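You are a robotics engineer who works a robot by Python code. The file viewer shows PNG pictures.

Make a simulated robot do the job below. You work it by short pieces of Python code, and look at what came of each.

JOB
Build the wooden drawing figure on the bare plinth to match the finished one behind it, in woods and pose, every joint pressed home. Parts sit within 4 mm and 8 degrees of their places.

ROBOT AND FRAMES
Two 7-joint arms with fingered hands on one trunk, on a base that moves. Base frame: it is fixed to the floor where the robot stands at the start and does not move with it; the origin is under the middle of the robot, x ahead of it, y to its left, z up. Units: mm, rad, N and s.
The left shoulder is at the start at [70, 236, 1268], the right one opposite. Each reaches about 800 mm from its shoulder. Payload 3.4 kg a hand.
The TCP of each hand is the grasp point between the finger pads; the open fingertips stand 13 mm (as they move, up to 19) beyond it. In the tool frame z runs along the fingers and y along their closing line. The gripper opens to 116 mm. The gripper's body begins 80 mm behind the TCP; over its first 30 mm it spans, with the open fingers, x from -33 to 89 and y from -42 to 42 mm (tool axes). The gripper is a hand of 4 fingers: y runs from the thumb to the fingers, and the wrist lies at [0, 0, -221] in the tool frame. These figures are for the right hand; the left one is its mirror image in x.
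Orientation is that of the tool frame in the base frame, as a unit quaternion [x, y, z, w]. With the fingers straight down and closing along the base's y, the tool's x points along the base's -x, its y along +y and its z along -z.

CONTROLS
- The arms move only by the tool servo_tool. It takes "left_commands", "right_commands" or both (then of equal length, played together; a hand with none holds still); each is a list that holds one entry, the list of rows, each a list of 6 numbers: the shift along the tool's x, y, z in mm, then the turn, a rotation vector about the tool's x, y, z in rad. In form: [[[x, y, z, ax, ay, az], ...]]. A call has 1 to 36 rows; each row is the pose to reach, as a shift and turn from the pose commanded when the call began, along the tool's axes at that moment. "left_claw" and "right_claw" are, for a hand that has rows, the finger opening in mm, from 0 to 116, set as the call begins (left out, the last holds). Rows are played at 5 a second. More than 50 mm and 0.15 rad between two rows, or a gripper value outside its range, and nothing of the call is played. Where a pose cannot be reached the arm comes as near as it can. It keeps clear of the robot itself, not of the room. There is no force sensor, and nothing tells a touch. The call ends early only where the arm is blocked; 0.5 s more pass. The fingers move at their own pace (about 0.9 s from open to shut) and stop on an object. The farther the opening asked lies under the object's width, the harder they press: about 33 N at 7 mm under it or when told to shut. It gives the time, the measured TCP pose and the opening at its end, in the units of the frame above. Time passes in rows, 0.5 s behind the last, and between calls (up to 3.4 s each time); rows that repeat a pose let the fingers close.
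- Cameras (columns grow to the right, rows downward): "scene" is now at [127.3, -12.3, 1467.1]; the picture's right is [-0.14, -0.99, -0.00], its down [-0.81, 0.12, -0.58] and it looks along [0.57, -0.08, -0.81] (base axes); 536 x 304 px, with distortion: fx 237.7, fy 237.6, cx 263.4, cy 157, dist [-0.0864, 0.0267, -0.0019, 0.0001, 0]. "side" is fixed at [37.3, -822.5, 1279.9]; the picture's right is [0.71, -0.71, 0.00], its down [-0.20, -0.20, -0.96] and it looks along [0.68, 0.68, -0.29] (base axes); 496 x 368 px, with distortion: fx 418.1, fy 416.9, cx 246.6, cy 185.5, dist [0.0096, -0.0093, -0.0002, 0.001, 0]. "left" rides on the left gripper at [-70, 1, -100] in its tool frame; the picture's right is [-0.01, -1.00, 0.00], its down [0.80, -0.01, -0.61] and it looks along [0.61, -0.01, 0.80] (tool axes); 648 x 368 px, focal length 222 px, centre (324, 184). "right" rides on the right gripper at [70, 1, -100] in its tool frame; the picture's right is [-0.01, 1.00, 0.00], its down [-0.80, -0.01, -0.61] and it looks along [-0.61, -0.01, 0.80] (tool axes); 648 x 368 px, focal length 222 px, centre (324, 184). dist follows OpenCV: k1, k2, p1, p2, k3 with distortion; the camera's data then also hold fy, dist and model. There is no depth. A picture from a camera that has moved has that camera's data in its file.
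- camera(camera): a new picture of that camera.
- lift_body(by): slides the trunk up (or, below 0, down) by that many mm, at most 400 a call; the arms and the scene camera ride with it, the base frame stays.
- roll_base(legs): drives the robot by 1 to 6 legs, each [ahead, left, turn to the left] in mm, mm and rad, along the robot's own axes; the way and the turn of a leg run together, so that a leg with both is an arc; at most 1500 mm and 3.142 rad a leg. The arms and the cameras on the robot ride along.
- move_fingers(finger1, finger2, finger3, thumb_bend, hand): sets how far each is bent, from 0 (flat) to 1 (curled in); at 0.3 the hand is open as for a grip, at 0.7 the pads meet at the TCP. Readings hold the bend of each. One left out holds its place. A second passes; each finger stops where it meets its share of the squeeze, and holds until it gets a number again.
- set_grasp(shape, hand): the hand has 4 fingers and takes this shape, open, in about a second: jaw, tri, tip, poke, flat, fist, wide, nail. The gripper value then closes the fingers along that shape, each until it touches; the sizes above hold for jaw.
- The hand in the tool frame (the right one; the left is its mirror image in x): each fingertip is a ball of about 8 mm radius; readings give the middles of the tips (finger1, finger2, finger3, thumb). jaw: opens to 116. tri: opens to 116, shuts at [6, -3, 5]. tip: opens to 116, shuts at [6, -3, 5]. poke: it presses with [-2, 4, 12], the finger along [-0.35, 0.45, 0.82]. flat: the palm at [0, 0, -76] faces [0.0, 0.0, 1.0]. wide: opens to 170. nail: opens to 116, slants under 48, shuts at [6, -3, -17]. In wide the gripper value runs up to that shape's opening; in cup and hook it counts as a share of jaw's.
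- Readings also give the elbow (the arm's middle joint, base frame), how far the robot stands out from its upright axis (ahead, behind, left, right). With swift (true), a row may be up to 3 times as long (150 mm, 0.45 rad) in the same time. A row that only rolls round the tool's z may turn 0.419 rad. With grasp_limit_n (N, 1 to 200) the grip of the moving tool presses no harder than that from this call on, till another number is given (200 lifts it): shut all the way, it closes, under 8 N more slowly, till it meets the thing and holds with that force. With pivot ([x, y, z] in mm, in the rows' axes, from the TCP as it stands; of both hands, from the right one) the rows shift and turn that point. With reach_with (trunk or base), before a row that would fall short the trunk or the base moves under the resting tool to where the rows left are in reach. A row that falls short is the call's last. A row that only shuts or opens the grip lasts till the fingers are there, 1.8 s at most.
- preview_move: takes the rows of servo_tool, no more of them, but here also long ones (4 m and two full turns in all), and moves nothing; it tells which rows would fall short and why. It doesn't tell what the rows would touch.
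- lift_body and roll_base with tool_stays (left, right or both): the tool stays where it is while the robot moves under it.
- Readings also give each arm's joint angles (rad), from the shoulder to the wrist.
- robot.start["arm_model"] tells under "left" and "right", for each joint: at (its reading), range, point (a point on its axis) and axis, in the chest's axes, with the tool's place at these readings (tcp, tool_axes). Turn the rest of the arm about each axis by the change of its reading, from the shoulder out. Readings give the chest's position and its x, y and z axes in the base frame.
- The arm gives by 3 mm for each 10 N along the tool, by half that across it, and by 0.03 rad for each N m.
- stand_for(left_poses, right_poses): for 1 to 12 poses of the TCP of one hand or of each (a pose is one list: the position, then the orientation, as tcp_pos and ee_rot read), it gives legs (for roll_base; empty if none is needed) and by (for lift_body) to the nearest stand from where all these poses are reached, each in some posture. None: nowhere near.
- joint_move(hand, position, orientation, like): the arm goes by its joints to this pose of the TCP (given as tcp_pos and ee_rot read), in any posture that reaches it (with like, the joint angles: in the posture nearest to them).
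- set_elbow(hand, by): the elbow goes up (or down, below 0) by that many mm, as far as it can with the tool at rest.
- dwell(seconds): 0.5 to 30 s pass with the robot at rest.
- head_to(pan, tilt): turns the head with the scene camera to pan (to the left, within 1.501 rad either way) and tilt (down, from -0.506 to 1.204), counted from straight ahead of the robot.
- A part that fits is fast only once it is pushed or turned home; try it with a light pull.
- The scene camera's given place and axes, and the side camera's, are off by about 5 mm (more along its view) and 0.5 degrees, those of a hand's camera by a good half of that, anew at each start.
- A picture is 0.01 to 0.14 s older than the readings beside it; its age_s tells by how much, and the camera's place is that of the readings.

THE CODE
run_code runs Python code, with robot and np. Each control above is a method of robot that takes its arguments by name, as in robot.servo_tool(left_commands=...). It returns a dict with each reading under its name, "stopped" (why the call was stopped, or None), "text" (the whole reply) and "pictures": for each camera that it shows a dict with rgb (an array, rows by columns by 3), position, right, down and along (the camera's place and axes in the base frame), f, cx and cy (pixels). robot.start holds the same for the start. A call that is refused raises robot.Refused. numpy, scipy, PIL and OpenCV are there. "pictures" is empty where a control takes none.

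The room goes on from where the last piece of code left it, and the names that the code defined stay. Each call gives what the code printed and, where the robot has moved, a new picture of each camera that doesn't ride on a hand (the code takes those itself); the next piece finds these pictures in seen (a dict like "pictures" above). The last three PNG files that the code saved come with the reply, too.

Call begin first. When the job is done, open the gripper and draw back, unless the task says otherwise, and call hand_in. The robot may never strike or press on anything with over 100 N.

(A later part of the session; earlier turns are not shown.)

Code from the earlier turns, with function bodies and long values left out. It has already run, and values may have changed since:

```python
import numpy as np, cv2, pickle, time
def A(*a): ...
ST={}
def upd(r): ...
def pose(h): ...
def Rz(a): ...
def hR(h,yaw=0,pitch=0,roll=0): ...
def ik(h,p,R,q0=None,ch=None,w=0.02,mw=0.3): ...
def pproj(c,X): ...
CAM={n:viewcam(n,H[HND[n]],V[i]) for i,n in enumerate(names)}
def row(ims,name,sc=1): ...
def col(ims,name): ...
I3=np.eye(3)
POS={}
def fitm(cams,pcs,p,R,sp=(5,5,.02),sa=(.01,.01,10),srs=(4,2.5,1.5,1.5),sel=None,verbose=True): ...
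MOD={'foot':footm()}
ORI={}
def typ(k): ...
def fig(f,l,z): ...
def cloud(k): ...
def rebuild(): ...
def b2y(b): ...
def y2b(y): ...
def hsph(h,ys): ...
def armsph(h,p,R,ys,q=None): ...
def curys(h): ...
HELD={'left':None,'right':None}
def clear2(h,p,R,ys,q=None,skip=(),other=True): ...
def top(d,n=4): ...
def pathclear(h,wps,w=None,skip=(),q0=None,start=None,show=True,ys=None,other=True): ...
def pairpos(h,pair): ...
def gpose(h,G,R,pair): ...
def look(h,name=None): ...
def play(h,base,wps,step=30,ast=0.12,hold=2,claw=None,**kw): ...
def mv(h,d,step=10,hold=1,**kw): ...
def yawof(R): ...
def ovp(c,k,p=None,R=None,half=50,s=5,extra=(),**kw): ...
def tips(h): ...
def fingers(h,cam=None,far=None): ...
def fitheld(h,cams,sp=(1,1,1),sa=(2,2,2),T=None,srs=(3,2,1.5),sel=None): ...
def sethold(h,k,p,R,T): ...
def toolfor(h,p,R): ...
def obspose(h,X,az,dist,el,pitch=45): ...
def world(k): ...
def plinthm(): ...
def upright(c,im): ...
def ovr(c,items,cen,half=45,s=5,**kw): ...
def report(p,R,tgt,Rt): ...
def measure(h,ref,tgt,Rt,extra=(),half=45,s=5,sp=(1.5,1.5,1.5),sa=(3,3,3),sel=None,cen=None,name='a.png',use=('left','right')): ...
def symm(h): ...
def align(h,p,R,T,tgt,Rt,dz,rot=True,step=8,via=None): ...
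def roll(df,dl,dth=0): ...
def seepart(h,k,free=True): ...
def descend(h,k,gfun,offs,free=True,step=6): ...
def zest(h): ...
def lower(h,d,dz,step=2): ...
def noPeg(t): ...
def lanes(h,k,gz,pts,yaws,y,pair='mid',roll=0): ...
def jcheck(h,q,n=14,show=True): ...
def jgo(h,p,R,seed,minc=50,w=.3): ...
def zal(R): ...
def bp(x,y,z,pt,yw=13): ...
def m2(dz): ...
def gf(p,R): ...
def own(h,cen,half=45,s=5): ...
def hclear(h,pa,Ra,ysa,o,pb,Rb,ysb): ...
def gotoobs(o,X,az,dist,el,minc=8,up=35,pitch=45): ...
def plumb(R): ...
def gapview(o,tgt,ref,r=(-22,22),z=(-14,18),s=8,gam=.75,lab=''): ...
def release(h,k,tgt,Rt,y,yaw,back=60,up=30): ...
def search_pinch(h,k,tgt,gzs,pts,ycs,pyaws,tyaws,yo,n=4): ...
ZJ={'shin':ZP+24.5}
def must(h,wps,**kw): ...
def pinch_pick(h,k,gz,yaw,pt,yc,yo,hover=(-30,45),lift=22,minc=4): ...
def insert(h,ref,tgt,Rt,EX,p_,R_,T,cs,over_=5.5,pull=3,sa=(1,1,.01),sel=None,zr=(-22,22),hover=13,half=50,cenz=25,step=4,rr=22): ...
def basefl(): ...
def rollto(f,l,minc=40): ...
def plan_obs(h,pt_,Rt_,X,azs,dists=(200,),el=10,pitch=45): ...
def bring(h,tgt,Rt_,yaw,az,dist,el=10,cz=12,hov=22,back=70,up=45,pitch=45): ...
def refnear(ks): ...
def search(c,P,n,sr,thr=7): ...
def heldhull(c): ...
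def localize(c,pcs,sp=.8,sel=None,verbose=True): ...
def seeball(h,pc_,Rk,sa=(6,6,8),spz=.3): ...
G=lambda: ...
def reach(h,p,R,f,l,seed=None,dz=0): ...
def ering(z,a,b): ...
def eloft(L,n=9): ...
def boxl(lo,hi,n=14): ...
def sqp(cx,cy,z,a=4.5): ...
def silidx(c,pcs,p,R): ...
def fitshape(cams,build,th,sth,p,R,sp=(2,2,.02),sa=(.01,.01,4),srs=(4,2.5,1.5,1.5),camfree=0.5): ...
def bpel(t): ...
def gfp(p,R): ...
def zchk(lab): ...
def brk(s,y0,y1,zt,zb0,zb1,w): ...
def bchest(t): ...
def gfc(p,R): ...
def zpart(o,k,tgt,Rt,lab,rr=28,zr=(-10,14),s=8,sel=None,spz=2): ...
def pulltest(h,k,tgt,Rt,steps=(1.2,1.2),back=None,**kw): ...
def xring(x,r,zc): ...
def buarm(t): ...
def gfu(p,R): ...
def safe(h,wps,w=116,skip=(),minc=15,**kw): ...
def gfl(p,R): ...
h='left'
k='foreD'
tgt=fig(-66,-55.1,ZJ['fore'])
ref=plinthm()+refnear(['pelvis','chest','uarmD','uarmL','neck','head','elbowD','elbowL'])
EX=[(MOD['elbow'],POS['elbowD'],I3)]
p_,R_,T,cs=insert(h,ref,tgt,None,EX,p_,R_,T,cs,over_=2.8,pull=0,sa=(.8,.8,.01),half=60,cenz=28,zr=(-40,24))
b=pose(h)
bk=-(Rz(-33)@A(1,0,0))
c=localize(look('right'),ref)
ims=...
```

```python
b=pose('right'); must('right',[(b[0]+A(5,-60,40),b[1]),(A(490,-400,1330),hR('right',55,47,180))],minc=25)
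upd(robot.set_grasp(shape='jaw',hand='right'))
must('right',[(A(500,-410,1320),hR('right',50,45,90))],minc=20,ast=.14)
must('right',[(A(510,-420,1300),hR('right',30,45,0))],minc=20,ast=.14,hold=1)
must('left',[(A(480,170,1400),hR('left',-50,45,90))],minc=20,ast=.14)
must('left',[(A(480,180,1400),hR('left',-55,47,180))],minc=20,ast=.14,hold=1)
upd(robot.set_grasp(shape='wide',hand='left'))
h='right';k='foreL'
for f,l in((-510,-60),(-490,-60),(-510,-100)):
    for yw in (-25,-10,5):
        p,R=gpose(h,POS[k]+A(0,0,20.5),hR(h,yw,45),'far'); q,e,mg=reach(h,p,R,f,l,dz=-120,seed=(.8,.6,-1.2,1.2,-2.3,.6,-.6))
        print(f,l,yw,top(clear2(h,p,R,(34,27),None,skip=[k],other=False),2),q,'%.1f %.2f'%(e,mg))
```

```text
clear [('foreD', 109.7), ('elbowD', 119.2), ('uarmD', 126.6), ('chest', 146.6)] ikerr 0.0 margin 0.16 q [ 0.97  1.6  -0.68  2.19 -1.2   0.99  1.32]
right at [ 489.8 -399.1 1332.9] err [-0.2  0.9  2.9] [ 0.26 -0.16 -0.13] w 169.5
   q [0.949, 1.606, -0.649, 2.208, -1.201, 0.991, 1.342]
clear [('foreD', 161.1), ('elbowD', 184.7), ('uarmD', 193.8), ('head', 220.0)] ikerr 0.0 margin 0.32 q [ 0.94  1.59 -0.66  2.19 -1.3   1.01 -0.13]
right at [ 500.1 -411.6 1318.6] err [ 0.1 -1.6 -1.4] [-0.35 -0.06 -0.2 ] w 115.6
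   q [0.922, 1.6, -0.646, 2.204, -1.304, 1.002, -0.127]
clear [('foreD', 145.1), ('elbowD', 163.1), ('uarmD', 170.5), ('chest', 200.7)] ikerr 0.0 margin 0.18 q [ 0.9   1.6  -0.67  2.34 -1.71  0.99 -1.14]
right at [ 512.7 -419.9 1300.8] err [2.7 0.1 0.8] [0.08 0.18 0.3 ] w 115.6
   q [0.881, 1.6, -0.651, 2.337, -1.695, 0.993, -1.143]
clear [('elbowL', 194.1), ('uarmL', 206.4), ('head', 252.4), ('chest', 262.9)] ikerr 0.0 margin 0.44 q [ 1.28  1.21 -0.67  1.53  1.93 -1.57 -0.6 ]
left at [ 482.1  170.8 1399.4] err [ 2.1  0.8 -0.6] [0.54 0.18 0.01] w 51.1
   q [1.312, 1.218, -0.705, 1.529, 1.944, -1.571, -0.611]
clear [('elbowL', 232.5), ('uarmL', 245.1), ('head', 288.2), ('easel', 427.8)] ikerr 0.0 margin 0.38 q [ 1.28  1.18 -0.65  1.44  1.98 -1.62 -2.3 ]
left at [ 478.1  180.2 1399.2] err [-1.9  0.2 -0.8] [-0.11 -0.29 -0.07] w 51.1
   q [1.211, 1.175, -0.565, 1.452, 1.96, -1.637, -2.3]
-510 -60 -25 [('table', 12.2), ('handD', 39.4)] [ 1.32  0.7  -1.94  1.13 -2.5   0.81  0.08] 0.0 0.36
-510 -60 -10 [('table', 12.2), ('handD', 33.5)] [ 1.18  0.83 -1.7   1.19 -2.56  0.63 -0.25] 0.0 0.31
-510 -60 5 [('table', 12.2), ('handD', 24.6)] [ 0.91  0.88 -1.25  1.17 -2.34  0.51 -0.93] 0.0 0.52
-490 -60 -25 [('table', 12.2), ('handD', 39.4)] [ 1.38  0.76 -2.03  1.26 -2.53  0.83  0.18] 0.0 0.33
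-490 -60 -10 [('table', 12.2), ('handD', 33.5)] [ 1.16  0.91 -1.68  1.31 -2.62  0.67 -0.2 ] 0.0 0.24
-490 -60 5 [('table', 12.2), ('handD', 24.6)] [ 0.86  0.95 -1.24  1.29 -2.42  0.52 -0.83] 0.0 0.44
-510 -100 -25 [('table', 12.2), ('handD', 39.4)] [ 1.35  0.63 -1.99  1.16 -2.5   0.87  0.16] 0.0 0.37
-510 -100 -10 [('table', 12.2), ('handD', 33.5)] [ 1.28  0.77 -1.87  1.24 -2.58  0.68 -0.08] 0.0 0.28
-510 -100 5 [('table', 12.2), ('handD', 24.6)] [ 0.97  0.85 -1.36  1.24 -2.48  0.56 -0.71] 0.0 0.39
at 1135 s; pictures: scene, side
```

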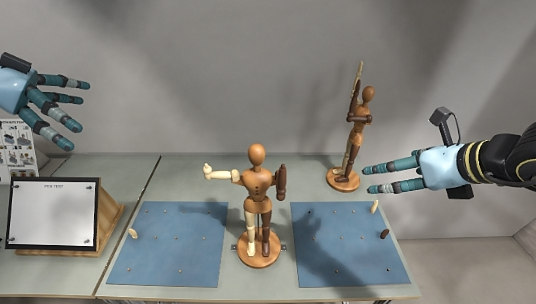

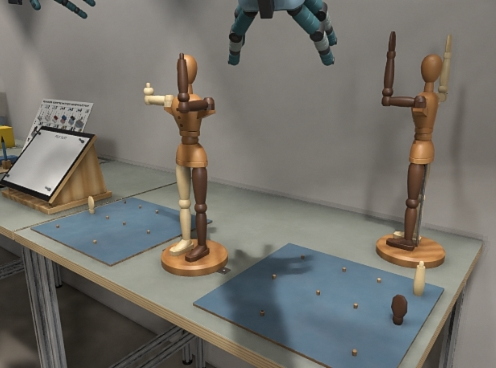

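```python
rollto(-508,-50,minc=40)
print(top(clear2('right',pose('right')[0]-A(0,0,120),pose('right')[1],curys('right'))),top(clear2('left',pose('left')[0]-A(0,0,120),pose('left')[1],curys('left'))))
upd(robot.lift_body(by=-120)); print(ST['chest position'])
fingers(h,cam=y2b(34),far=y2b(27))
must(h,[(A(700,-530,1080),hR(h,-10,42))],minc=25)
pinch_pick(h,k,20.5,-10,42,34,26,hover=(-25,72),lift=24,minc=4)
```

```text
roll clear [('foreD', 144.7), ('elbowD', 163.0), ('uarmD', 170.5), ('chest', 200.2)]
base 69.2 -246.3 0.132 fig [-504.61  -47.19    0.  ] None chest z 1395.3
[('uarmD', 169.4), ('elbowD', 171.7), ('chest', 174.2), ('foreD', 176.3)] [('elbowL', 145.1), ('uarmL', 152.8), ('chest', 212.6), ('head', 227.7)]
[71.7, -244.3, 1274.8]
tips [[19.5, 35.7, 5.4], [-19.5, 32.0, 6.0], [-19.4, -31.6, 6.0], [17.9, -34.8, 3.7]] bend [0.51, 0.53, 0.53, 0.51] w 55.9 None
clear [('handD', 150.8), ('foreL', 152.5), ('model', 161.7), ('mpegs', 195.7)] ikerr 0.0 margin 0.20 q [ 0.9   1.14 -0.87  1.88 -2.39  1.28 -0.6 ]
right at [ 699.  -531.6 1079. ] err [-1.  -1.6 -1. ] [-0.1   0.01  0.01] w 53.6
   q [0.881, 1.14, -0.852, 1.888, -2.402, 1.286, -0.597]
tips [[19.4, 34.1, 4.8], [-19.1, 27.6, 4.5], [-18.9, -26.9, 4.3], [17.9, -34.8, 3.7]] bend [0.52, 0.57, 0.57, 0.52] w 53.6 None
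clear [('foreL', 33.9), ('handD', 76.4), ('table', 84.2), ('model', 120.8)] ikerr 0.0 margin 0.34 q [ 0.85  0.97 -1.02  1.48 -2.52  0.96 -0.63]
right at [ 754.5 -550.2  964.5] err [ 2.3   1.2  -0.23] [ 0.07 -0.11  0.2 ] w 53.6
   q [0.799, 0.946, -0.939, 1.484, -2.545, 0.979, -0.663]
clear [('foreL', 9.8), ('table', 12.2), ('handD', 37.4), ('model', 76.2)] ikerr 0.0 margin 0.30 q [ 0.86  0.81 -1.12  1.16 -2.56  0.75 -0.65]
fit [ 765.28 -554.11  856.1 ] yaw 0.0 tilt [0. 0.] n [44] med 0.18 sd [0.26 0.22 0.04 0.02 0.02 0.02]
right at [ 767.1 -555.2  919.5] err [-0.44 -0.7   1.57] [ 0.03 -0.   -0.31] w 53.6
fit [ 766.82 -553.97  856.1 ] yaw 0.0 tilt [ 0. -0.] n [55] med 0.20 sd [0.17 0.16 0.04 0.02 0.02 0.02]
right at [ 776.6 -555.6  894. ] err [-1.09  0.28  1.27] [0.13 0.14 0.1 ] w 53.6
fit [ 765.51 -553.95  856.1 ] yaw 0.0 tilt [0. 0.] n [61] med 0.35 sd [0.19 0.16 0.04 0.02 0.02 0.02]
grasp error (tool axes) [ 0.99  0.42 -0.57] world [ 0.28 -0.47  1.08]
in hand [-33.15  -0.39  20.92]
tips [[19.4, 34.1, 4.8], [-19.7, 14.4, 7.1], [-18.8, -14.6, 6.1], [17.9, -34.8, 3.7]] bend [0.52, 0.65, 0.65, 0.52] w 53.6 None
right at [ 778.8 -555.4  916. ] err [ 2.6 -0.1 -2.2] [0. 0. 0.] w 53.6
[[19.4, 34.1, 4.8], [-19.7, 14.4, 7.1], [-18.8, -14.6, 6.1], [17.9, -34.8, 3.7]]
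at 1151 s; pictures: scene, side, a.png
```

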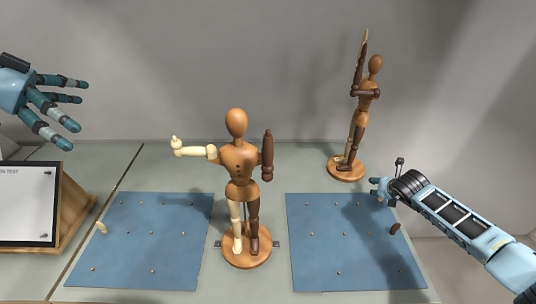

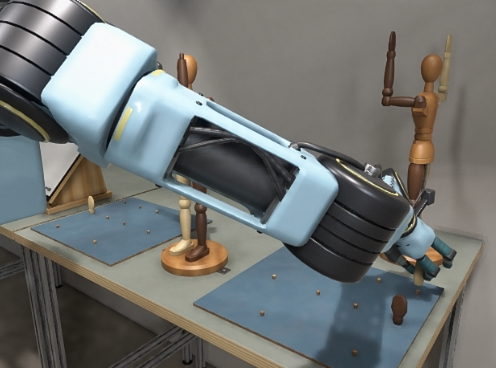

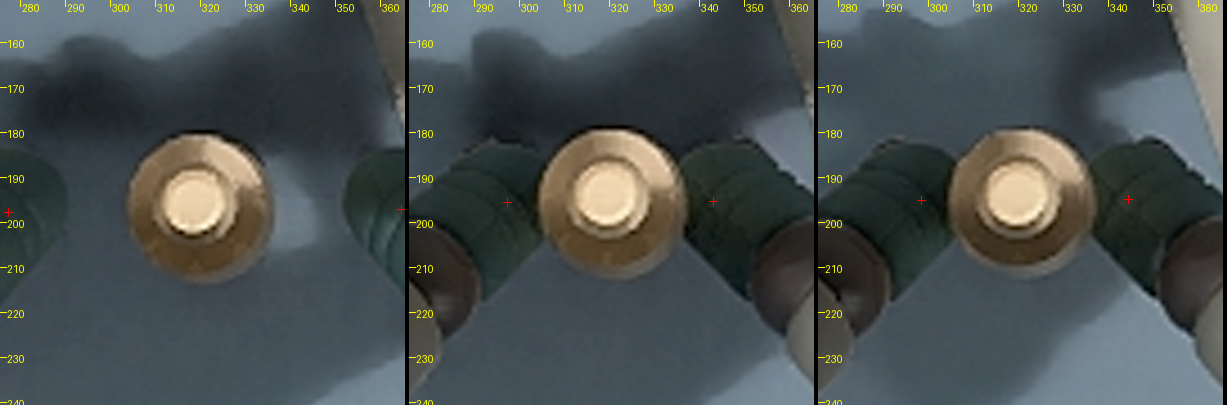

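```python
c=look(h); p_,R_,T=fitheld(h,[c],sp=(2,2,.5),sa=(1,1,.01),srs=(5,3,1.5)); sethold(h,k,p_,R_,T)
b=pose(h); must(h,[(b[0]+A(-30,5,100),b[1]),(A(580,-400,1275),hR(h,25,42))],minc=15,hold=1)
upd(robot.lift_body(by=125)); print(ST['chest position'])
rollto(-555,70,minc=40)
tgt=fig(0,121.1,ZJ['fore']+.1)
for yw in (15,25,35):
    Rt_=hR(h,yw,42); pt_=tgt-Rt_@HELD[h][1]; q,e,mg=ik(h,pt_,Rt_,A(ST[h+'_joint angles']),w=.05)
    print(yw,top(clear2(h,pt_,Rt_,(34,26),q,skip=['elbowL','uarmL'],other=False),3),q,'%.1f %.2f'%(e,mg))
Rt_=hR(h,22,42); pt_=tgt-Rt_@HELD[h][1]
plan_obs(h,pt_,Rt_,tgt+A(0,0,15),(-55,-65,-75),(205,),el=5,pitch=48)
```

```text
fit [ 768.14 -553.24  877.63] yaw 0.1 tilt [0.13 0.12] n [58] med 0.24 sd [0.49 0.61 0.9  0.85 0.69 0.02]
in hand [-33.26  -0.23  20.85]
clear [('table', 49.8), ('handD', 64.0), ('model', 97.2), ('mpegs', 109.0)] ikerr 0.0 margin 0.32 q [ 1.35  1.12 -0.73  2.16 -1.76  1.58 -0.94]
right at [ 579.4 -403.4 1272.6] err [-0.6 -3.4 -2.4] [-0.37 -0.07 -0.16] w 53.6
   q [1.262, 1.089, -0.625, 2.183, -1.787, 1.635, -0.939]
[71.7, -246.3, 1398.2]
roll clear [('foreD', 111.0), ('elbowD', 151.7), ('head', 157.0), ('uarmD', 165.4)]
base 2.8 -137.8 0.133 fig [-556.     69.17    0.  ] None chest z 1398.6
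15 [('head', 41.8), ('chest', 52.9), ('neck', 65.1)] [ 1.41  0.17 -1.3   1.61 -2.42  1.56 -0.38] 0.0 0.44
25 [('head', 34.6), ('chest', 53.6), ('neck', 58.6)] [ 1.33  0.22 -1.21  1.67 -2.42  1.49 -0.59] 0.0 0.44
35 [('head', 30.5), ('neck', 54.9), ('chest', 55.2)] [ 1.37  0.3  -1.26  1.69 -2.28  1.34 -0.73] 0.0 0.58
-55 205 [('elbowL', 113.5), ('uarmL', 120.5)] hands 44 [ 0.88  0.98 -0.75  1.95  1.57 -1.1  -1.92] 0.0 0.57
-65 205 [('elbowL', 113.5), ('uarmL', 120.5)] hands 49 [ 0.94  0.9  -0.76  1.75  1.72 -1.21 -2.21] 0.0 0.76
-75 205 [('elbowL', 113.5), ('uarmL', 120.5)] hands 49 [ 1.01  0.78 -0.77  1.52  1.8  -1.37 -2.45] 0.0 0.55
at 1159 s; pictures: scene, side
```

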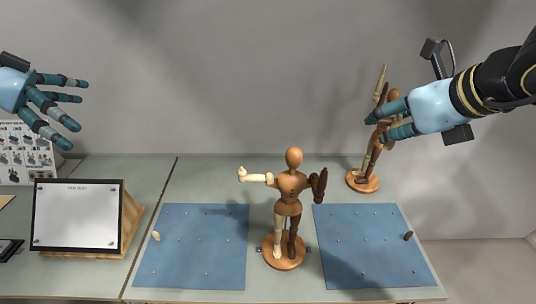

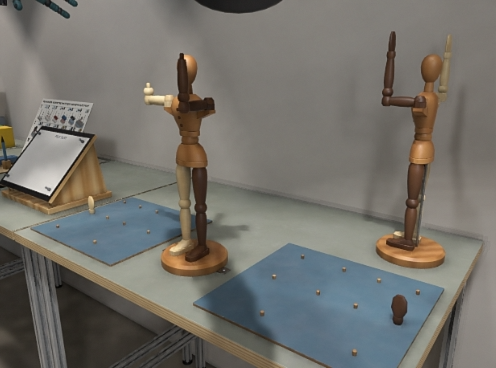

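```python
Rt_=hR(h,20,42); pt_=tgt-Rt_@HELD[h][1]
ref=plinthm()+refnear(['pelvis','chest','uarmD','uarmL','neck','head','elbowD','elbowL','foreD']); EX=[(MOD['elbow'],POS['elbowL'],I3)]
p,R=obspose('left',tgt+A(0,0,15),-65,205,5,48)
must('left',[(p+A(-10,40,70),R),(p,R)],minc=25,hold=2)
must(h,[(A(520,-150,1400),Rt_),(pt_+A(-15,-15,125),Rt_),(pt_+A(0,0,26),Rt_)],minc=10,hold=2,step=25)
p_,R_,T,cs=measure(h,ref,tgt,plumb(pose(h)[1]@HELD[h][2]),EX,half=65,s=4.5,sa=(3,3,.01),sp=(2,2,2),cen=tgt+A(0,0,42))
print(ST[h+'_fingertips'])
```

```text
clear [('elbowL', 112.6), ('uarmL', 119.6), ('chest', 158.4), ('head', 174.9)] ikerr 0.0 margin 0.39 q [ 0.96  0.91 -0.79  1.75  1.73 -1.2  -2.21]
left at [ 513.8   67.1 1248. ] err [1.04 3.81 1.23] [-0.22 -0.02  0.37] w 165.4
   q [0.92, 0.897, -0.735, 1.747, 1.714, -1.223, -2.215]
clear [('elbowL', 16.7), ('uarmL', 33.2), ('head', 49.1), ('otherarm', 52.1)] ikerr 0.0 margin 0.33 q [ 1.63  0.23 -1.46  1.62 -2.19  1.41 -0.37]
right at [ 557.    -8.3 1290.9] err [-0.15  0.65 -1.65] [-0.1   0.22  0.09] w 53.6
   q [1.464, 0.201, -1.279, 1.635, -2.334, 1.536, -0.464]
loc left [ 0.6  -0.51 -1.16]
loc right [0.45 1.04 0.63]
fit [ 546.57  -12.37 1252.51] yaw 30.0 tilt [-0.04  0.23] n [93, 59] med 0.22 sd [0.35 0.55 0.23 0.78 0.51 0.02]
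offset f,l,z [-0.38  0.09 23.71] rot about f,l,z [-0.23 -0.01  0.02]
[[19.4, 34.1, 4.8], [-19.7, 14.4, 7.1], [-18.8, -14.6, 6.1], [17.9, -34.8, 3.7]]
at 1166 s; pictures: scene, side, a.png
```

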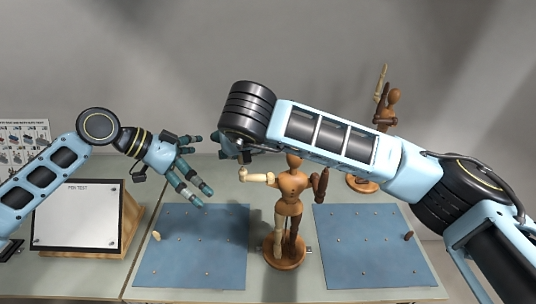

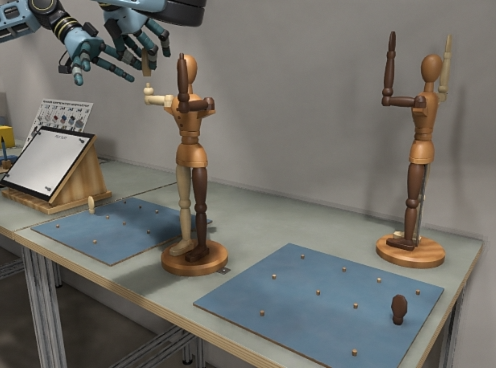

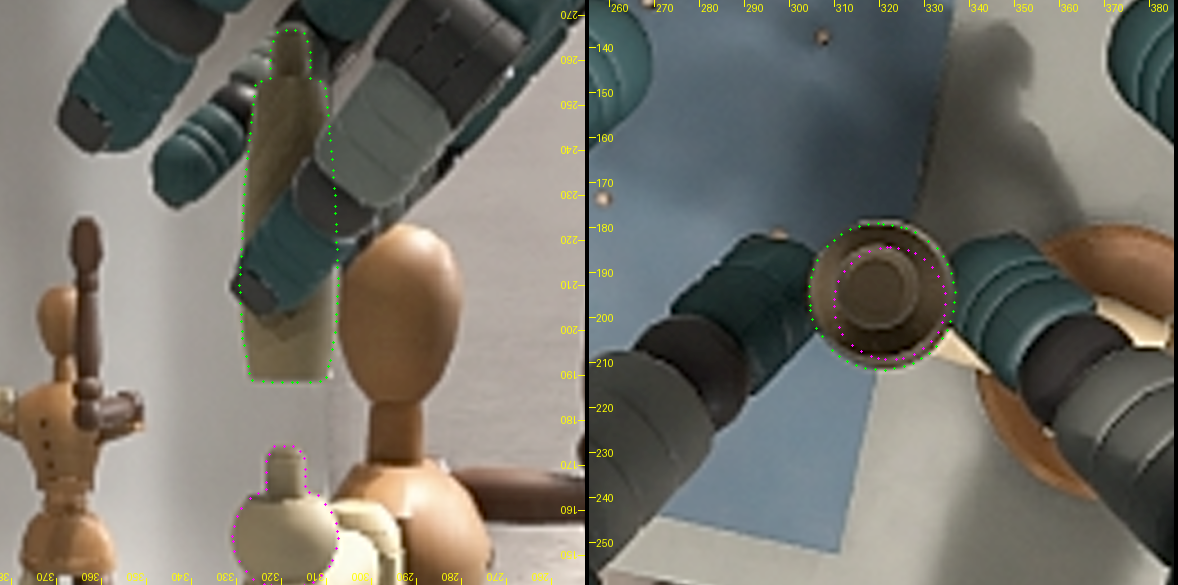

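```python
p_,R_,T,cs=insert(h,ref,tgt,None,EX,p_,R_,T,cs,over_=2.8,pull=0,sa=(.8,.8,.01),half=60,cenz=28,zr=(-40,24))
print(ST[h+'_fingertips'])
import shutil; shutil.copy('b.png','c.png')
pulltest(h,k,tgt,I3,steps=(1.1,),back=1.6,rr=24,zr=(-40,72),s=5); print(ST[h+'_fingertips'])
```

```text
in hand [-33.06  -0.28  20.96]
right at [ 557.2   -8.9 1279.7] err [0.06 0.24 0.24] [ 0.14 -0.1  -0.01] w 53.6
loc left [ 0.6  -0.5  -1.18]
loc right [ 0.03  1.18 -0.34]
fit [ 546.85  -12.23 1242.57] yaw 30.0 tilt [-0.31 -0.14] n [91, 54] med 0.22 sd [0.32 0.47 0.27 0.75 0.49 0.02]
offset f,l,z [-0.08  0.2  13.77] rot about f,l,z [ 0.1  -0.32  0.01]
right at [ 557.8  -10.  1272.7] err [ 0.49 -0.92  2.27] [0.09 0.12 0.05] w 53.6
loc left [ 0.58 -0.59 -1.2 ]
loc right [-0.32  0.53  0.12]
fit [ 547.36  -13.65 1234.77] yaw 30.0 tilt [-0.24 -0.17] n [88, 58] med 0.22 sd [0.31 0.41 0.28 0.64 0.47 0.02]
offset f,l,z [ 0.23 -1.28  5.97] rot about f,l,z [ 0.14 -0.26 -0.04]
right at [ 557.5   -8.7 1265. ] err [-0.3   1.3   1.07] [0. 0. 0.] w 53.6
loc left [ 0.01 -0.21 -0.95]
loc right [-0.08  0.69 -0.23]
fit [ 547.73  -13.18 1228.58] yaw 29.9 tilt [-0.35 -0.01] n [76, 56] med 0.24 sd [0.33 0.37 0.45 0.55 0.49 0.02]
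offset f,l,z [ 0.66 -0.87 -0.22] rot about f,l,z [-0.03 -0.35 -0.06]
PRESSED [ 0.66 -0.87 -0.22] [ 557.55  -10.19 1265.13]
right at [ 558.   -10.1 1266.4] err [ 0.5 -1.4 -1.4] [-0.11 -0.02 -0.04] w 53.6
[[19.4, 34.1, 4.8], [-19.7, 14.4, 7.1], [-18.6, -15.5, 5.4], [17.9, -34.8, 3.7]]
cmd 0 [ 0.3   0.06 -0.56]
right at [ 557.7   -9.5 1266.4] err [-0.3  0.6 -1.1] [0. 0. 0.] w 53.6
cmd 1.1 [ 0.3   0.13 -0.18]
right at [ 557.4   -9.6 1266.2] err [-0.3 -0.1  1.4] [ 0.02 -0.11 -0.01] w 53.6
[[19.4, 34.1, 4.8], [-19.7, 14.4, 7.1], [-18.6, -15.5, 5.4], [17.9, -34.8, 3.7]]
at 1172 s; pictures: scene, side, a.png, c.png, b.png
```

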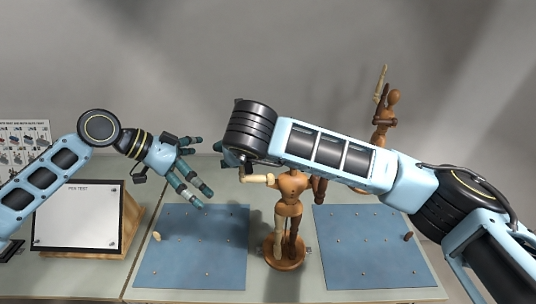

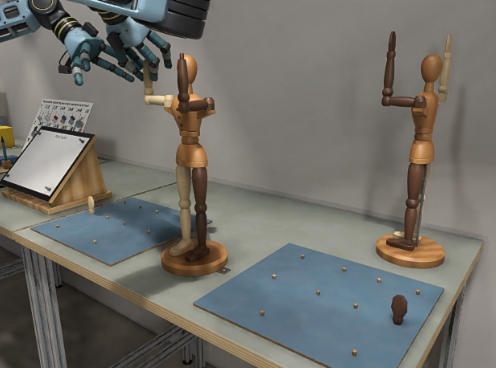

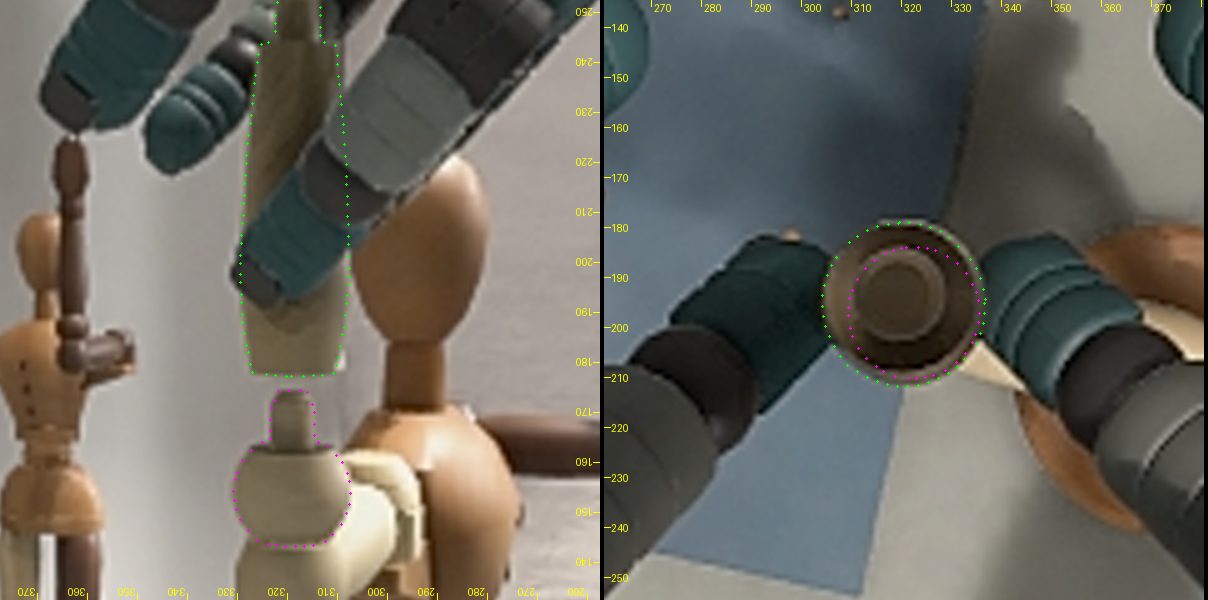

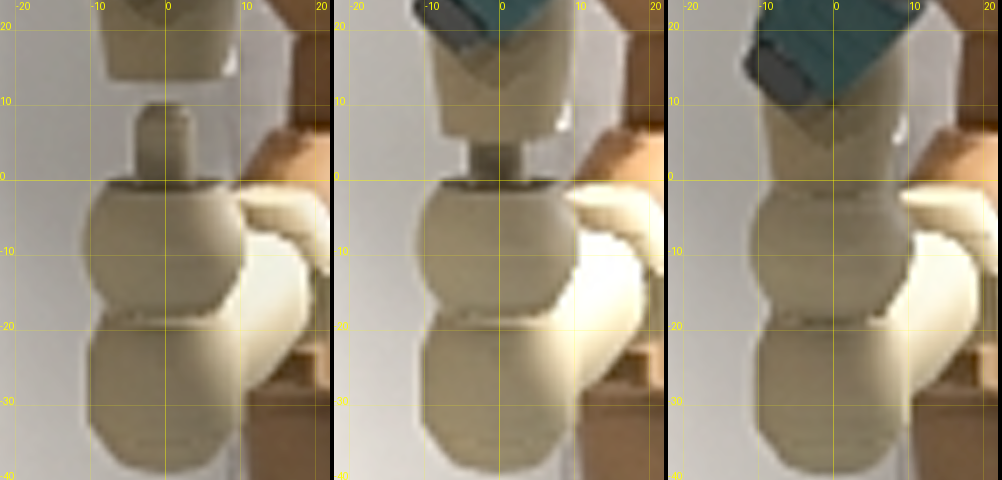

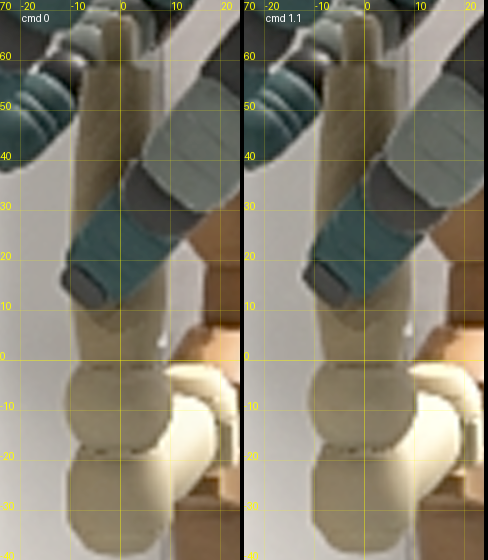

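```python
print(ST[h+'_fingertips'])
r=upd(robot.servo_tool(**{h+'_commands':[[[0.]*6]*4]},grasp_limit_n=2)); print(ST[h+'_fingertips'],ST[h+'_shape'],[l for l in r['text'].split('\n') if 'limit' in l or 'grasp' in l])
fingers(h,far=0.72)
```

```text
[[19.4, 34.1, 4.8], [-19.7, 14.4, 7.1], [-18.6, -15.5, 5.4], [17.9, -34.8, 3.7]]
[[19.4, 34.1, 4.8], [-19.7, 14.4, 7.1], [-18.6, -15.5, 5.4], [17.9, -34.8, 3.7]] fingers []
tips [[19.4, 34.1, 4.8], [-19.7, 14.4, 7.1], [-18.6, -15.5, 5.4], [17.9, -34.8, 3.7]] bend [0.52, 0.65, 0.64, 0.52] w 53.6 None
at 1174 s; pictures: scene, side
```

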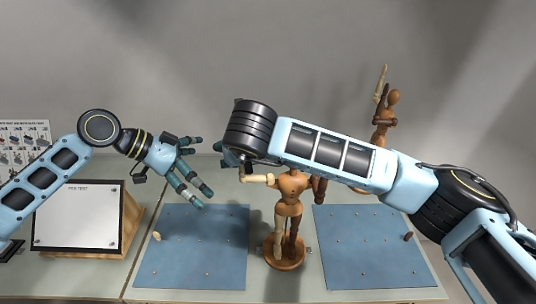

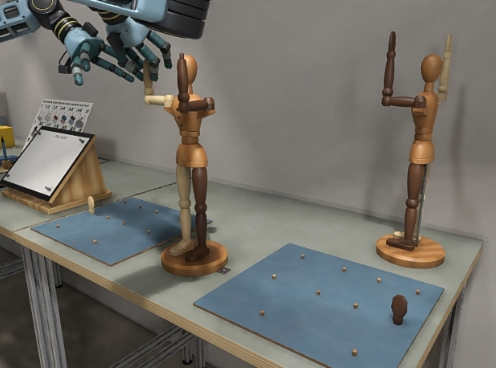

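```python
fingers(h,far=y2b(24))
fingers(h,far=0.72)
upd(robot.dwell(seconds=1)); print(ST[h+'_fingertips'],ST[h+'_bend'])
```

```text
tips [[19.4, 34.1, 4.8], [-18.8, 17.4, 6.4], [-18.6, -18.5, 6.5], [17.9, -34.8, 3.7]] bend [0.52, 0.63, 0.62, 0.52] w 53.6 None
tips [[19.4, 34.1, 4.8], [-19.1, 16.3, 5.3], [-18.9, -17.1, 4.2], [17.9, -34.8, 3.7]] bend [0.52, 0.64, 0.63, 0.52] w 53.6 None
[[19.4, 34.1, 4.8], [-19.1, 16.3, 5.3], [-18.8, -17.5, 6.0], [17.9, -34.8, 3.7]] [0.52, 0.64, 0.63, 0.52]
at 1177 s; pictures: scene, side
```

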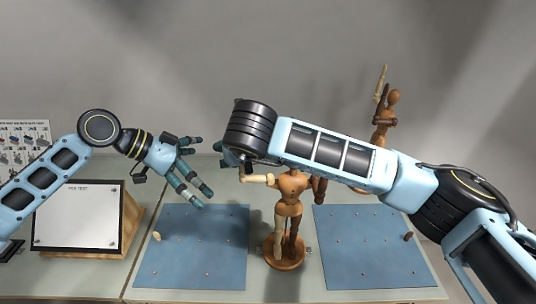

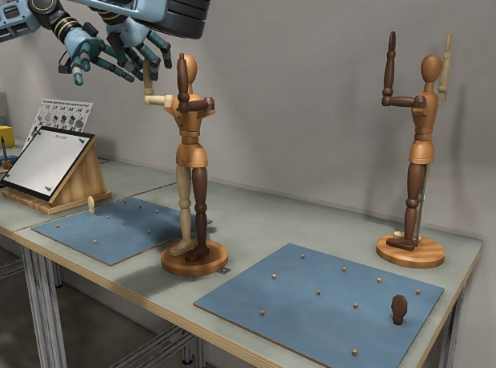

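```python
pulltest(h,k,tgt,I3,steps=(1.5,1.5,1.5),back=4.5,rr=24,zr=(-40,72),s=5); print(ST[h+'_fingertips'])
```

```text
cmd 0 [ 0.22 -0.01 -0.27]
right at [ 557.5   -9.2 1266.3] err [-0.3  0.2 -1.4] [0. 0. 0.] w 53.6
cmd 1.5 [ 0.14 -0.03  0.07]
right at [ 557.2   -8.3 1268. ] err [-0.3  0.9  0.2] [0. 0. 0.] w 53.6
cmd 3.0 [ 0.22 -0.01 -0.21]
right at [ 558.    -9.2 1269.5] err [ 0.8 -0.9  0. ] [0. 0. 0.] w 53.6
cmd 4.5 [ 0.26 -0.03 -0.25]
right at [ 558.    -9.4 1266.4] err [ 0.  -0.2  1.4] [0. 0. 0.] w 53.6
[[19.4, 34.1, 4.8], [-19.1, 16.3, 5.3], [-18.8, -17.5, 6.0], [17.9, -34.8, 3.7]]
at 1180 s; pictures: scene, side, b.png
```

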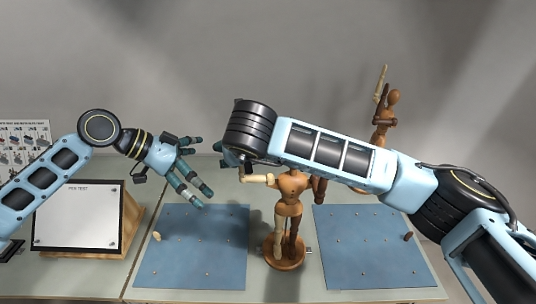

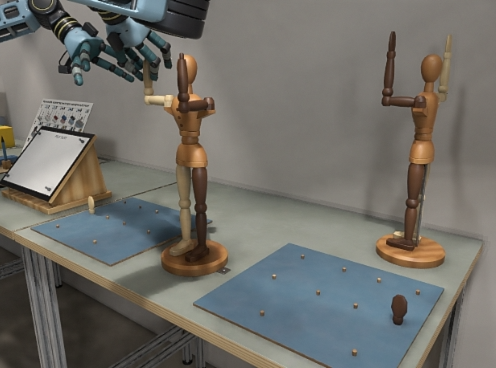

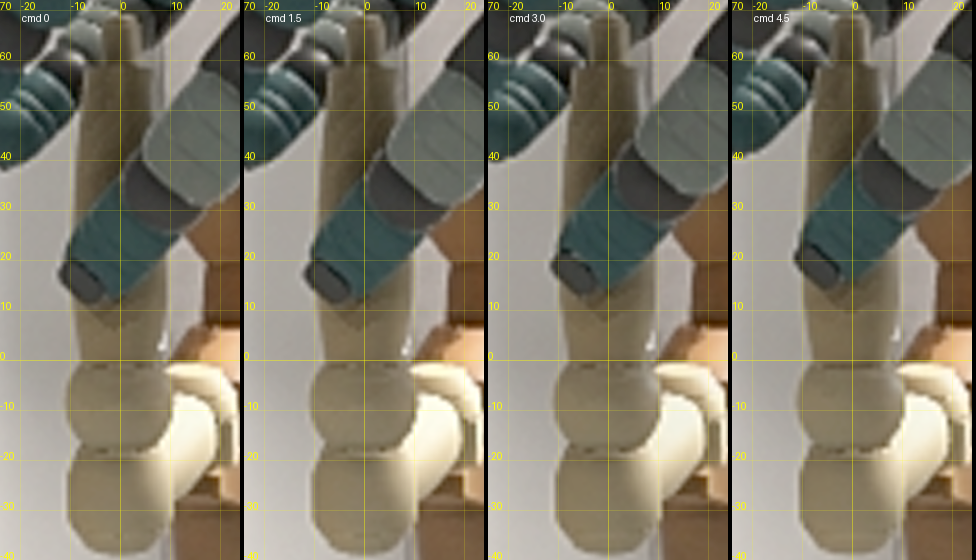

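```python
def limit(h,n): return upd(robot.servo_tool(**{h+'_commands':[[[0.]*6]]},grasp_limit_n=n))
fingers(h,far=y2b(27)); limit(h,200); fingers(h,far=y2b(27))
tgt[2]=1228.7; HELD[h]=None; POS[k],ORI[k]=tgt.copy(),I3.copy(); rebuild()
b=pose(h); bk=-(Rz(20)@A(1,0,0)); must(h,[(b[0]+bk*5+A(0,0,35),b[1]),(b[0]+bk*25+A(0,0,125),b[1]),(A(520,-150,1400),b[1]),(A(520,-330,1390),hR(h,60,40))],minc=4,step=22)
c=localize(look('left'),ref)
for kk in('uarmL','elbowL','foreL'):
    p,R=fitm([c],MOD[typ(kk)],POS[kk],ORI[kk],sp=(.5,.5,1),sa=(1,1,.1),verbose=False); print(kk,end=' '); report(p,R,POS[kk],ORI[kk])
row([ovr(c,[(MOD[typ(kk)],POS[kk],ORI[kk]) for kk in('uarmL','elbowL','foreL')],tgt+A(0,0,15),half=(90,75),s=4.5)],'a.png')
k='handD'
for f,l in((-500,-60),(-480,-150)):
  for pt in (25,35,45):
    p,R=gpose(h,POS[k]+A(0,0,28),hR(h,97.6,pt),'far'); q,e,mg=reach(h,p,R,f,l,dz=-150,seed=(1,.9,-1.3,1.2,-1.3,1,-2.3))
    p2,R2=gpose(h,fig(-66,-55,1287+28+20),hR(h,97.6,pt),'far'); q2,e2,mg2=reach(h,p2,R2,-555,-10,dz=20,seed=(1.5,.9,-1.3,1.8,-1.3,1,-2))
    print(f,l,pt,q,'%.1f %.2f'%(e,mg),'|',q2,'%.1f %.2f'%(e2,mg2))
```

```text
tips [[19.4, 34.1, 4.8], [-19.0, 18.2, 5.5], [-19.1, -19.5, 6.4], [17.9, -34.8, 3.7]] bend [0.52, 0.63, 0.62, 0.52] w 53.6 None
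tips [[19.4, 34.1, 4.8], [-18.9, 28.1, 4.8], [-19.0, -27.9, 5.0], [17.9, -34.8, 3.7]] bend [0.52, 0.56, 0.56, 0.52] w 53.6 None
clear [('foreL', 10.1), ('elbowL', 25.5), ('head', 38.3), ('uarmL', 38.7)] ikerr 0.0 margin 0.36 q [ 1.5   1.32 -0.98  1.86 -1.21  1.4  -1.88]
right at [ 520.2 -331.6 1389.6] err [ 0.2 -1.6 -0.4] [ 0.16 -0.29  0.  ] w 53.6
   q [1.141, 1.21, -0.536, 1.873, -1.33, 1.536, -1.826]
loc left [-0.2  -0.25 -0.23]
uarmL offset f,l,z [ 0.32  0.15 -0.14] rot about f,l,z [ 0.09 -0.34 -0.04]
elbowL offset f,l,z [ 0.28  0.22 -0.34] rot about f,l,z [-0.23  0.08  0.  ]
foreL offset f,l,z [-0.04  0.34 -0.41] rot about f,l,z [-0.55 -0.11 -0.  ]
-500 -60 25 [ 0.84  0.97 -0.88  1.21 -1.57  1.41 -3.  ] 32.9 0.00 | [ 1.72  0.56 -1.37  1.55 -1.22  1.47 -2.1 ] 0.0 0.53
-500 -60 35 [ 0.67  0.92 -0.59  1.22 -1.57  1.49 -3.  ] 57.3 0.00 | [ 1.63  0.67 -1.31  1.62 -1.17  1.36 -2.16] 0.0 0.65
-500 -60 45 [ 0.55  0.85 -0.34  1.2  -1.57  1.59 -3.  ] 79.8 0.00 | [ 1.52  0.76 -1.24  1.67 -1.1   1.24 -2.24] 0.0 0.76
-480 -150 25 [ 0.91  0.96 -1.08  1.35 -1.48  1.3  -2.91] 0.0 0.10 | [ 1.72  0.56 -1.37  1.55 -1.22  1.47 -2.1 ] 0.0 0.53
-480 -150 35 [ 0.63  0.84 -0.6   1.29 -1.57  1.46 -3.  ] 9.0 0.00 | [ 1.63  0.67 -1.31  1.62 -1.17  1.36 -2.16] 0.0 0.65
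-480 -150 45 [ 0.5   0.77 -0.37  1.29 -1.57  1.54 -3.  ] 33.1 0.00 | [ 1.52  0.76 -1.24  1.67 -1.1   1.24 -2.24] 0.0 0.76
at 1188 s; pictures: scene, side, a.png
```

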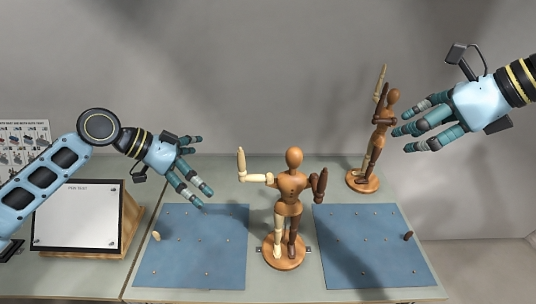

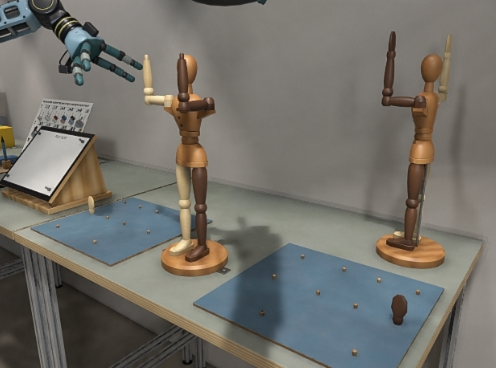

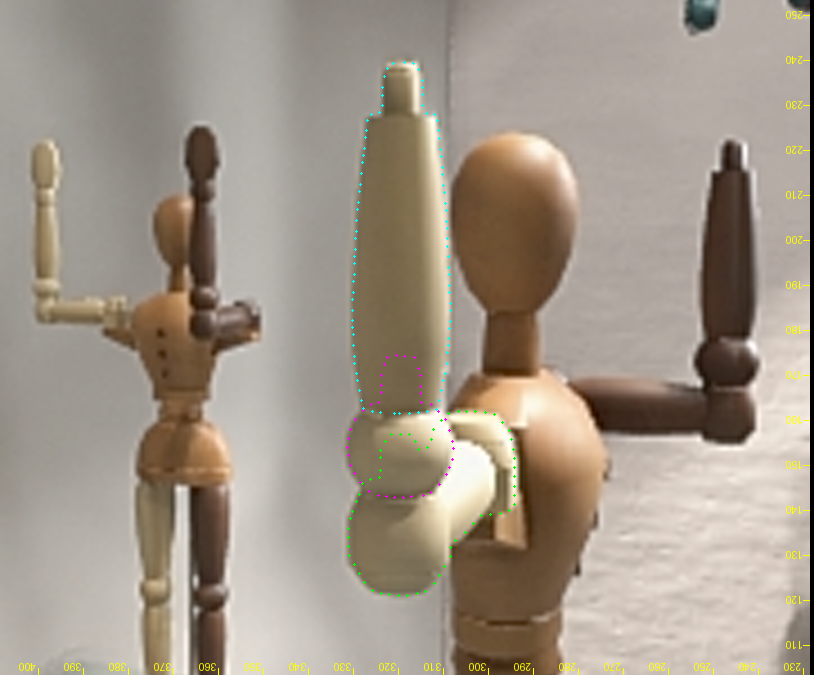

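```python
ZJ['hand']=1228.6+58.3; tgtD=fig(-66,-55.1,ZJ['hand'])
for f,l,dz in((-480,-200,-130),(-490,-240,-130),(-470,-170,-100)):
  for pt in (15,25):
    p,R=gpose(h,POS[k]+A(0,0,28),hR(h,97.3,pt),'far'); q,e,mg=reach(h,p,R,f,l,dz=dz,seed=(1,.9,-1.3,1.2,-1.3,1,-2.3)); print(f,l,dz,pt,q,'%.1f %.2f'%(e,mg))
for f,l in((-590,-10),(-610,-20)):
  for pt in (15,25):
    p2,R2=gpose(h,tgtD+A(0,0,28+25),hR(h,97.6,pt),'far'); q2,e2,mg2=reach(h,p2,R2,f,l,dz=20,seed=(1.5,.9,-1.3,1.8,-1.3,1,-2)); print('place',f,l,pt,q2,'%.1f %.2f'%(e2,mg2))
  for az in (-15,-25,-35):
    p,R=obspose('left',tgtD+A(0,0,12),az,200,3,48); q,e,mg=reach('left',p,R,f,l,dz=20,seed=(1.1,.8,-1.1,2.3,.7,-1.3,-.7))
    print('   obs',az,top(clear2('left',p,R,(94,94),None,other=False),2),round(hclear(h,p2-A(0,0,25),R2,(32,22),'left',p,R,(94,94))),q,'%.1f %.2f'%(e,mg))
```

```text
-480 -200 -130 15 [ 1.14  0.87 -1.45  1.44 -1.59  1.18 -2.62] 0.0 0.38
-480 -200 -130 25 [ 0.96  0.89 -1.21  1.38 -1.5   1.2  -2.8 ] 0.0 0.20
-490 -240 -130 15 [ 1.16  0.76 -1.47  1.4  -1.61  1.18 -2.55] 0.0 0.45
-490 -240 -130 25 [ 1.02  0.8  -1.29  1.36 -1.51  1.16 -2.72] 0.0 0.28
-470 -170 -100 15 [ 1.07  0.91 -1.46  1.4  -1.58  1.12 -2.71] 0.0 0.29
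-470 -170 -100 25 [ 0.86  0.91 -1.16  1.33 -1.5   1.17 -2.91] 0.0 0.09
place -590 -10 15 [ 1.85  0.37 -1.53  1.27 -1.21  1.57 -2.19] 0.0 0.44
place -590 -10 25 [ 1.72  0.48 -1.37  1.35 -1.23  1.51 -2.21] 0.0 0.50
   obs -15 [('head', 96.1), ('foreL', 104.9)] 42 [ 1.33  0.49 -1.29  2.26  0.7  -1.58 -0.35] 0.0 0.25
   obs -25 [('head', 82.6), ('foreL', 86.1)] 45 [ 1.17  0.6  -1.13  2.28  0.76 -1.45 -0.64] 0.0 0.23
   obs -35 [('head', 69.1), ('foreL', 69.8)] 50 [ 1.15  0.72 -1.08  2.25  0.93 -1.26 -0.89] 0.0 0.26
place -610 -20 15 [ 1.85  0.28 -1.55  1.11 -1.2   1.58 -2.26] 0.0 0.43
place -610 -20 25 [ 1.73  0.39 -1.38  1.21 -1.24  1.52 -2.26] 0.0 0.48
   obs -15 [('head', 96.1), ('foreL', 104.9)] 42 [ 1.24  0.51 -1.2   2.22  0.67 -1.56 -0.46] 0.0 0.29
   obs -25 [('head', 82.6), ('foreL', 86.1)] 45 [ 1.17  0.63 -1.11  2.23  0.79 -1.39 -0.7 ] 0.0 0.28
   obs -35 [('head', 69.1), ('foreL', 69.8)] 50 [ 1.15  0.74 -1.06  2.19  0.97 -1.22 -0.96] 0.0 0.32
at 1188 s; pictures: none, as the robot has not moved
```

```python
b=pose('left'); must('left',[(b[0]+A(-15,40,40),b[1]),(A(420,290,1500),hR('left',-55,55,180))],minc=25)
must(h,[(A(500,-400,1380),hR(h,80,25))],minc=25)
rollto(-490,-210,minc=60)
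print(top(clear2('right',pose('right')[0]-A(0,0,130),pose('right')[1],curys('right'))),top(clear2('left',pose('left')[0]-A(0,0,130),pose('left')[1],curys('left'),A(ST['left_joint angles']))))
```

```text
clear [('foreL', 113.1), ('elbowL', 124.3), ('uarmL', 131.6), ('chest', 173.8)] ikerr 0.0 margin 0.24 q [ 1.45  1.24 -0.58  1.35  2.12 -1.76 -2.25]
left at [ 419.   287.4 1500.3] err [-1.  -2.6  0.3] [ 0.19  0.15 -0.45] w 165.1
   q [1.347, 1.187, -0.415, 1.361, 2.054, -1.819, -2.217]
clear [('foreD', 142.6), ('elbowD', 185.4), ('head', 199.1), ('uarmD', 199.2)] ikerr 0.0 margin 0.11 q [ 1.41  1.19 -0.78  1.61 -1.26  1.9  -2.29]
right at [ 498.6 -398.  1380.4] err [-1.4  2.   0.4] [ 0.1   0.06 -0.04] w 53.6
   q [1.333, 1.162, -0.672, 1.63, -1.292, 1.937, -2.255]
roll clear [('foreD', 190.4), ('foreL', 213.7), ('elbowD', 221.9), ('uarmD', 232.8)]
base 101.0 -390.9 0.134 fig [-492.32 -194.74    0.  ] None chest z 1398.1
[('model', 275.8), ('table', 373.3), ('otherarm', 616.2), ('easel', 987.2)] [('foreL', 126.2), ('elbowL', 162.8), ('head', 174.3), ('uarmL', 175.5)]
at 1195 s; pictures: scene, side
```

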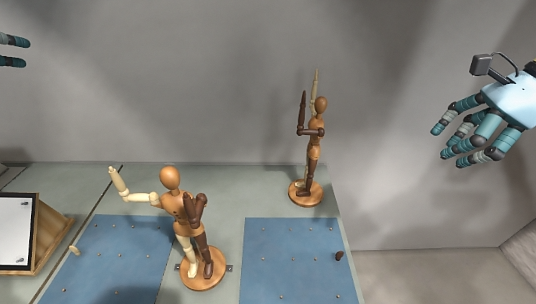

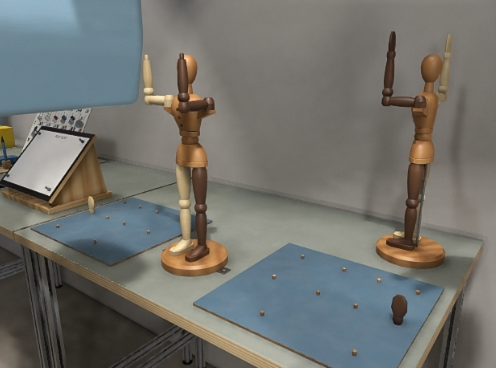

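```python
upd(robot.lift_body(by=-130)); print(ST['chest position'])
fingers(h,cam=y2b(34),far=y2b(23))
PT=20
def gfh(p,R): return gpose(h,p+A(0,0,27),hR(h,yawof(R)+90,PT),'far')
pg,Rg=gfh(POS[k],ORI[k])
must(h,[(pg+A(0,-15,150),Rg),(pg+A(0,-12,60),Rg)],minc=8,hold=2,step=30)
c,p_,R_=descend(h,k,gfh,[(0,-4,25),(0,0,0)],step=8,free=True)
row([ovp(c,k,p_,R_,half=70,s=5,pts=tips(h))],'a.png')
```

```text
[106.2, -392.4, 1268.8]
tips [[19.4, 34.1, 4.8], [-18.0, 23.7, 6.6], [-19.3, -24.6, 5.1], [17.9, -34.8, 3.7]] bend [0.52, 0.59, 0.59, 0.52] w 53.6 None
clear [('handD', 33.7), ('table', 78.6), ('mpegs', 99.1), ('model', 190.6)] ikerr 0.0 margin 0.12 q [ 1.11  0.93 -1.26  1.46 -1.51  1.32 -2.69]
right at [ 648.1 -565.8  952.6] err [-2.33 -0.46 -1.33] [-0.07 -0.23 -0.15] w 53.6
   q [0.958, 0.915, -1.04, 1.496, -1.623, 1.398, -2.67]
fit [ 652.48 -568.42  856.11] yaw 5.6 tilt [0. 0.] n [36] med 0.46 sd [0.35 0.53 0.04 0.02 0.02 3.28]
right at [ 652.1 -554.5  919. ] err [1.21 1.71 0.07] [0.13 0.2  0.28] w 53.6
fit [ 650.9  -570.07  856.11] yaw 12.4 tilt [0. 0.] n [35] med 0.34 sd [0.28 0.69 0.04 0.02 0.02 2.76]
right at [ 649.9 -557.5  896.1] err [ 2.48 -3.34  2.17] [-0.09 -0.11 -0.09] w 53.6
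fit [ 653.83 -570.62  856.11] yaw 5.2 tilt [0. 0.] n [55] med 0.52 sd [0.3  0.46 0.04 0.02 0.02 2.78]
grasp error (tool axes) [-1.76 -2.28 -2.1 ] world [-2.06 -2.57  1.37]
at 1205 s; pictures: scene, side, a.png
```

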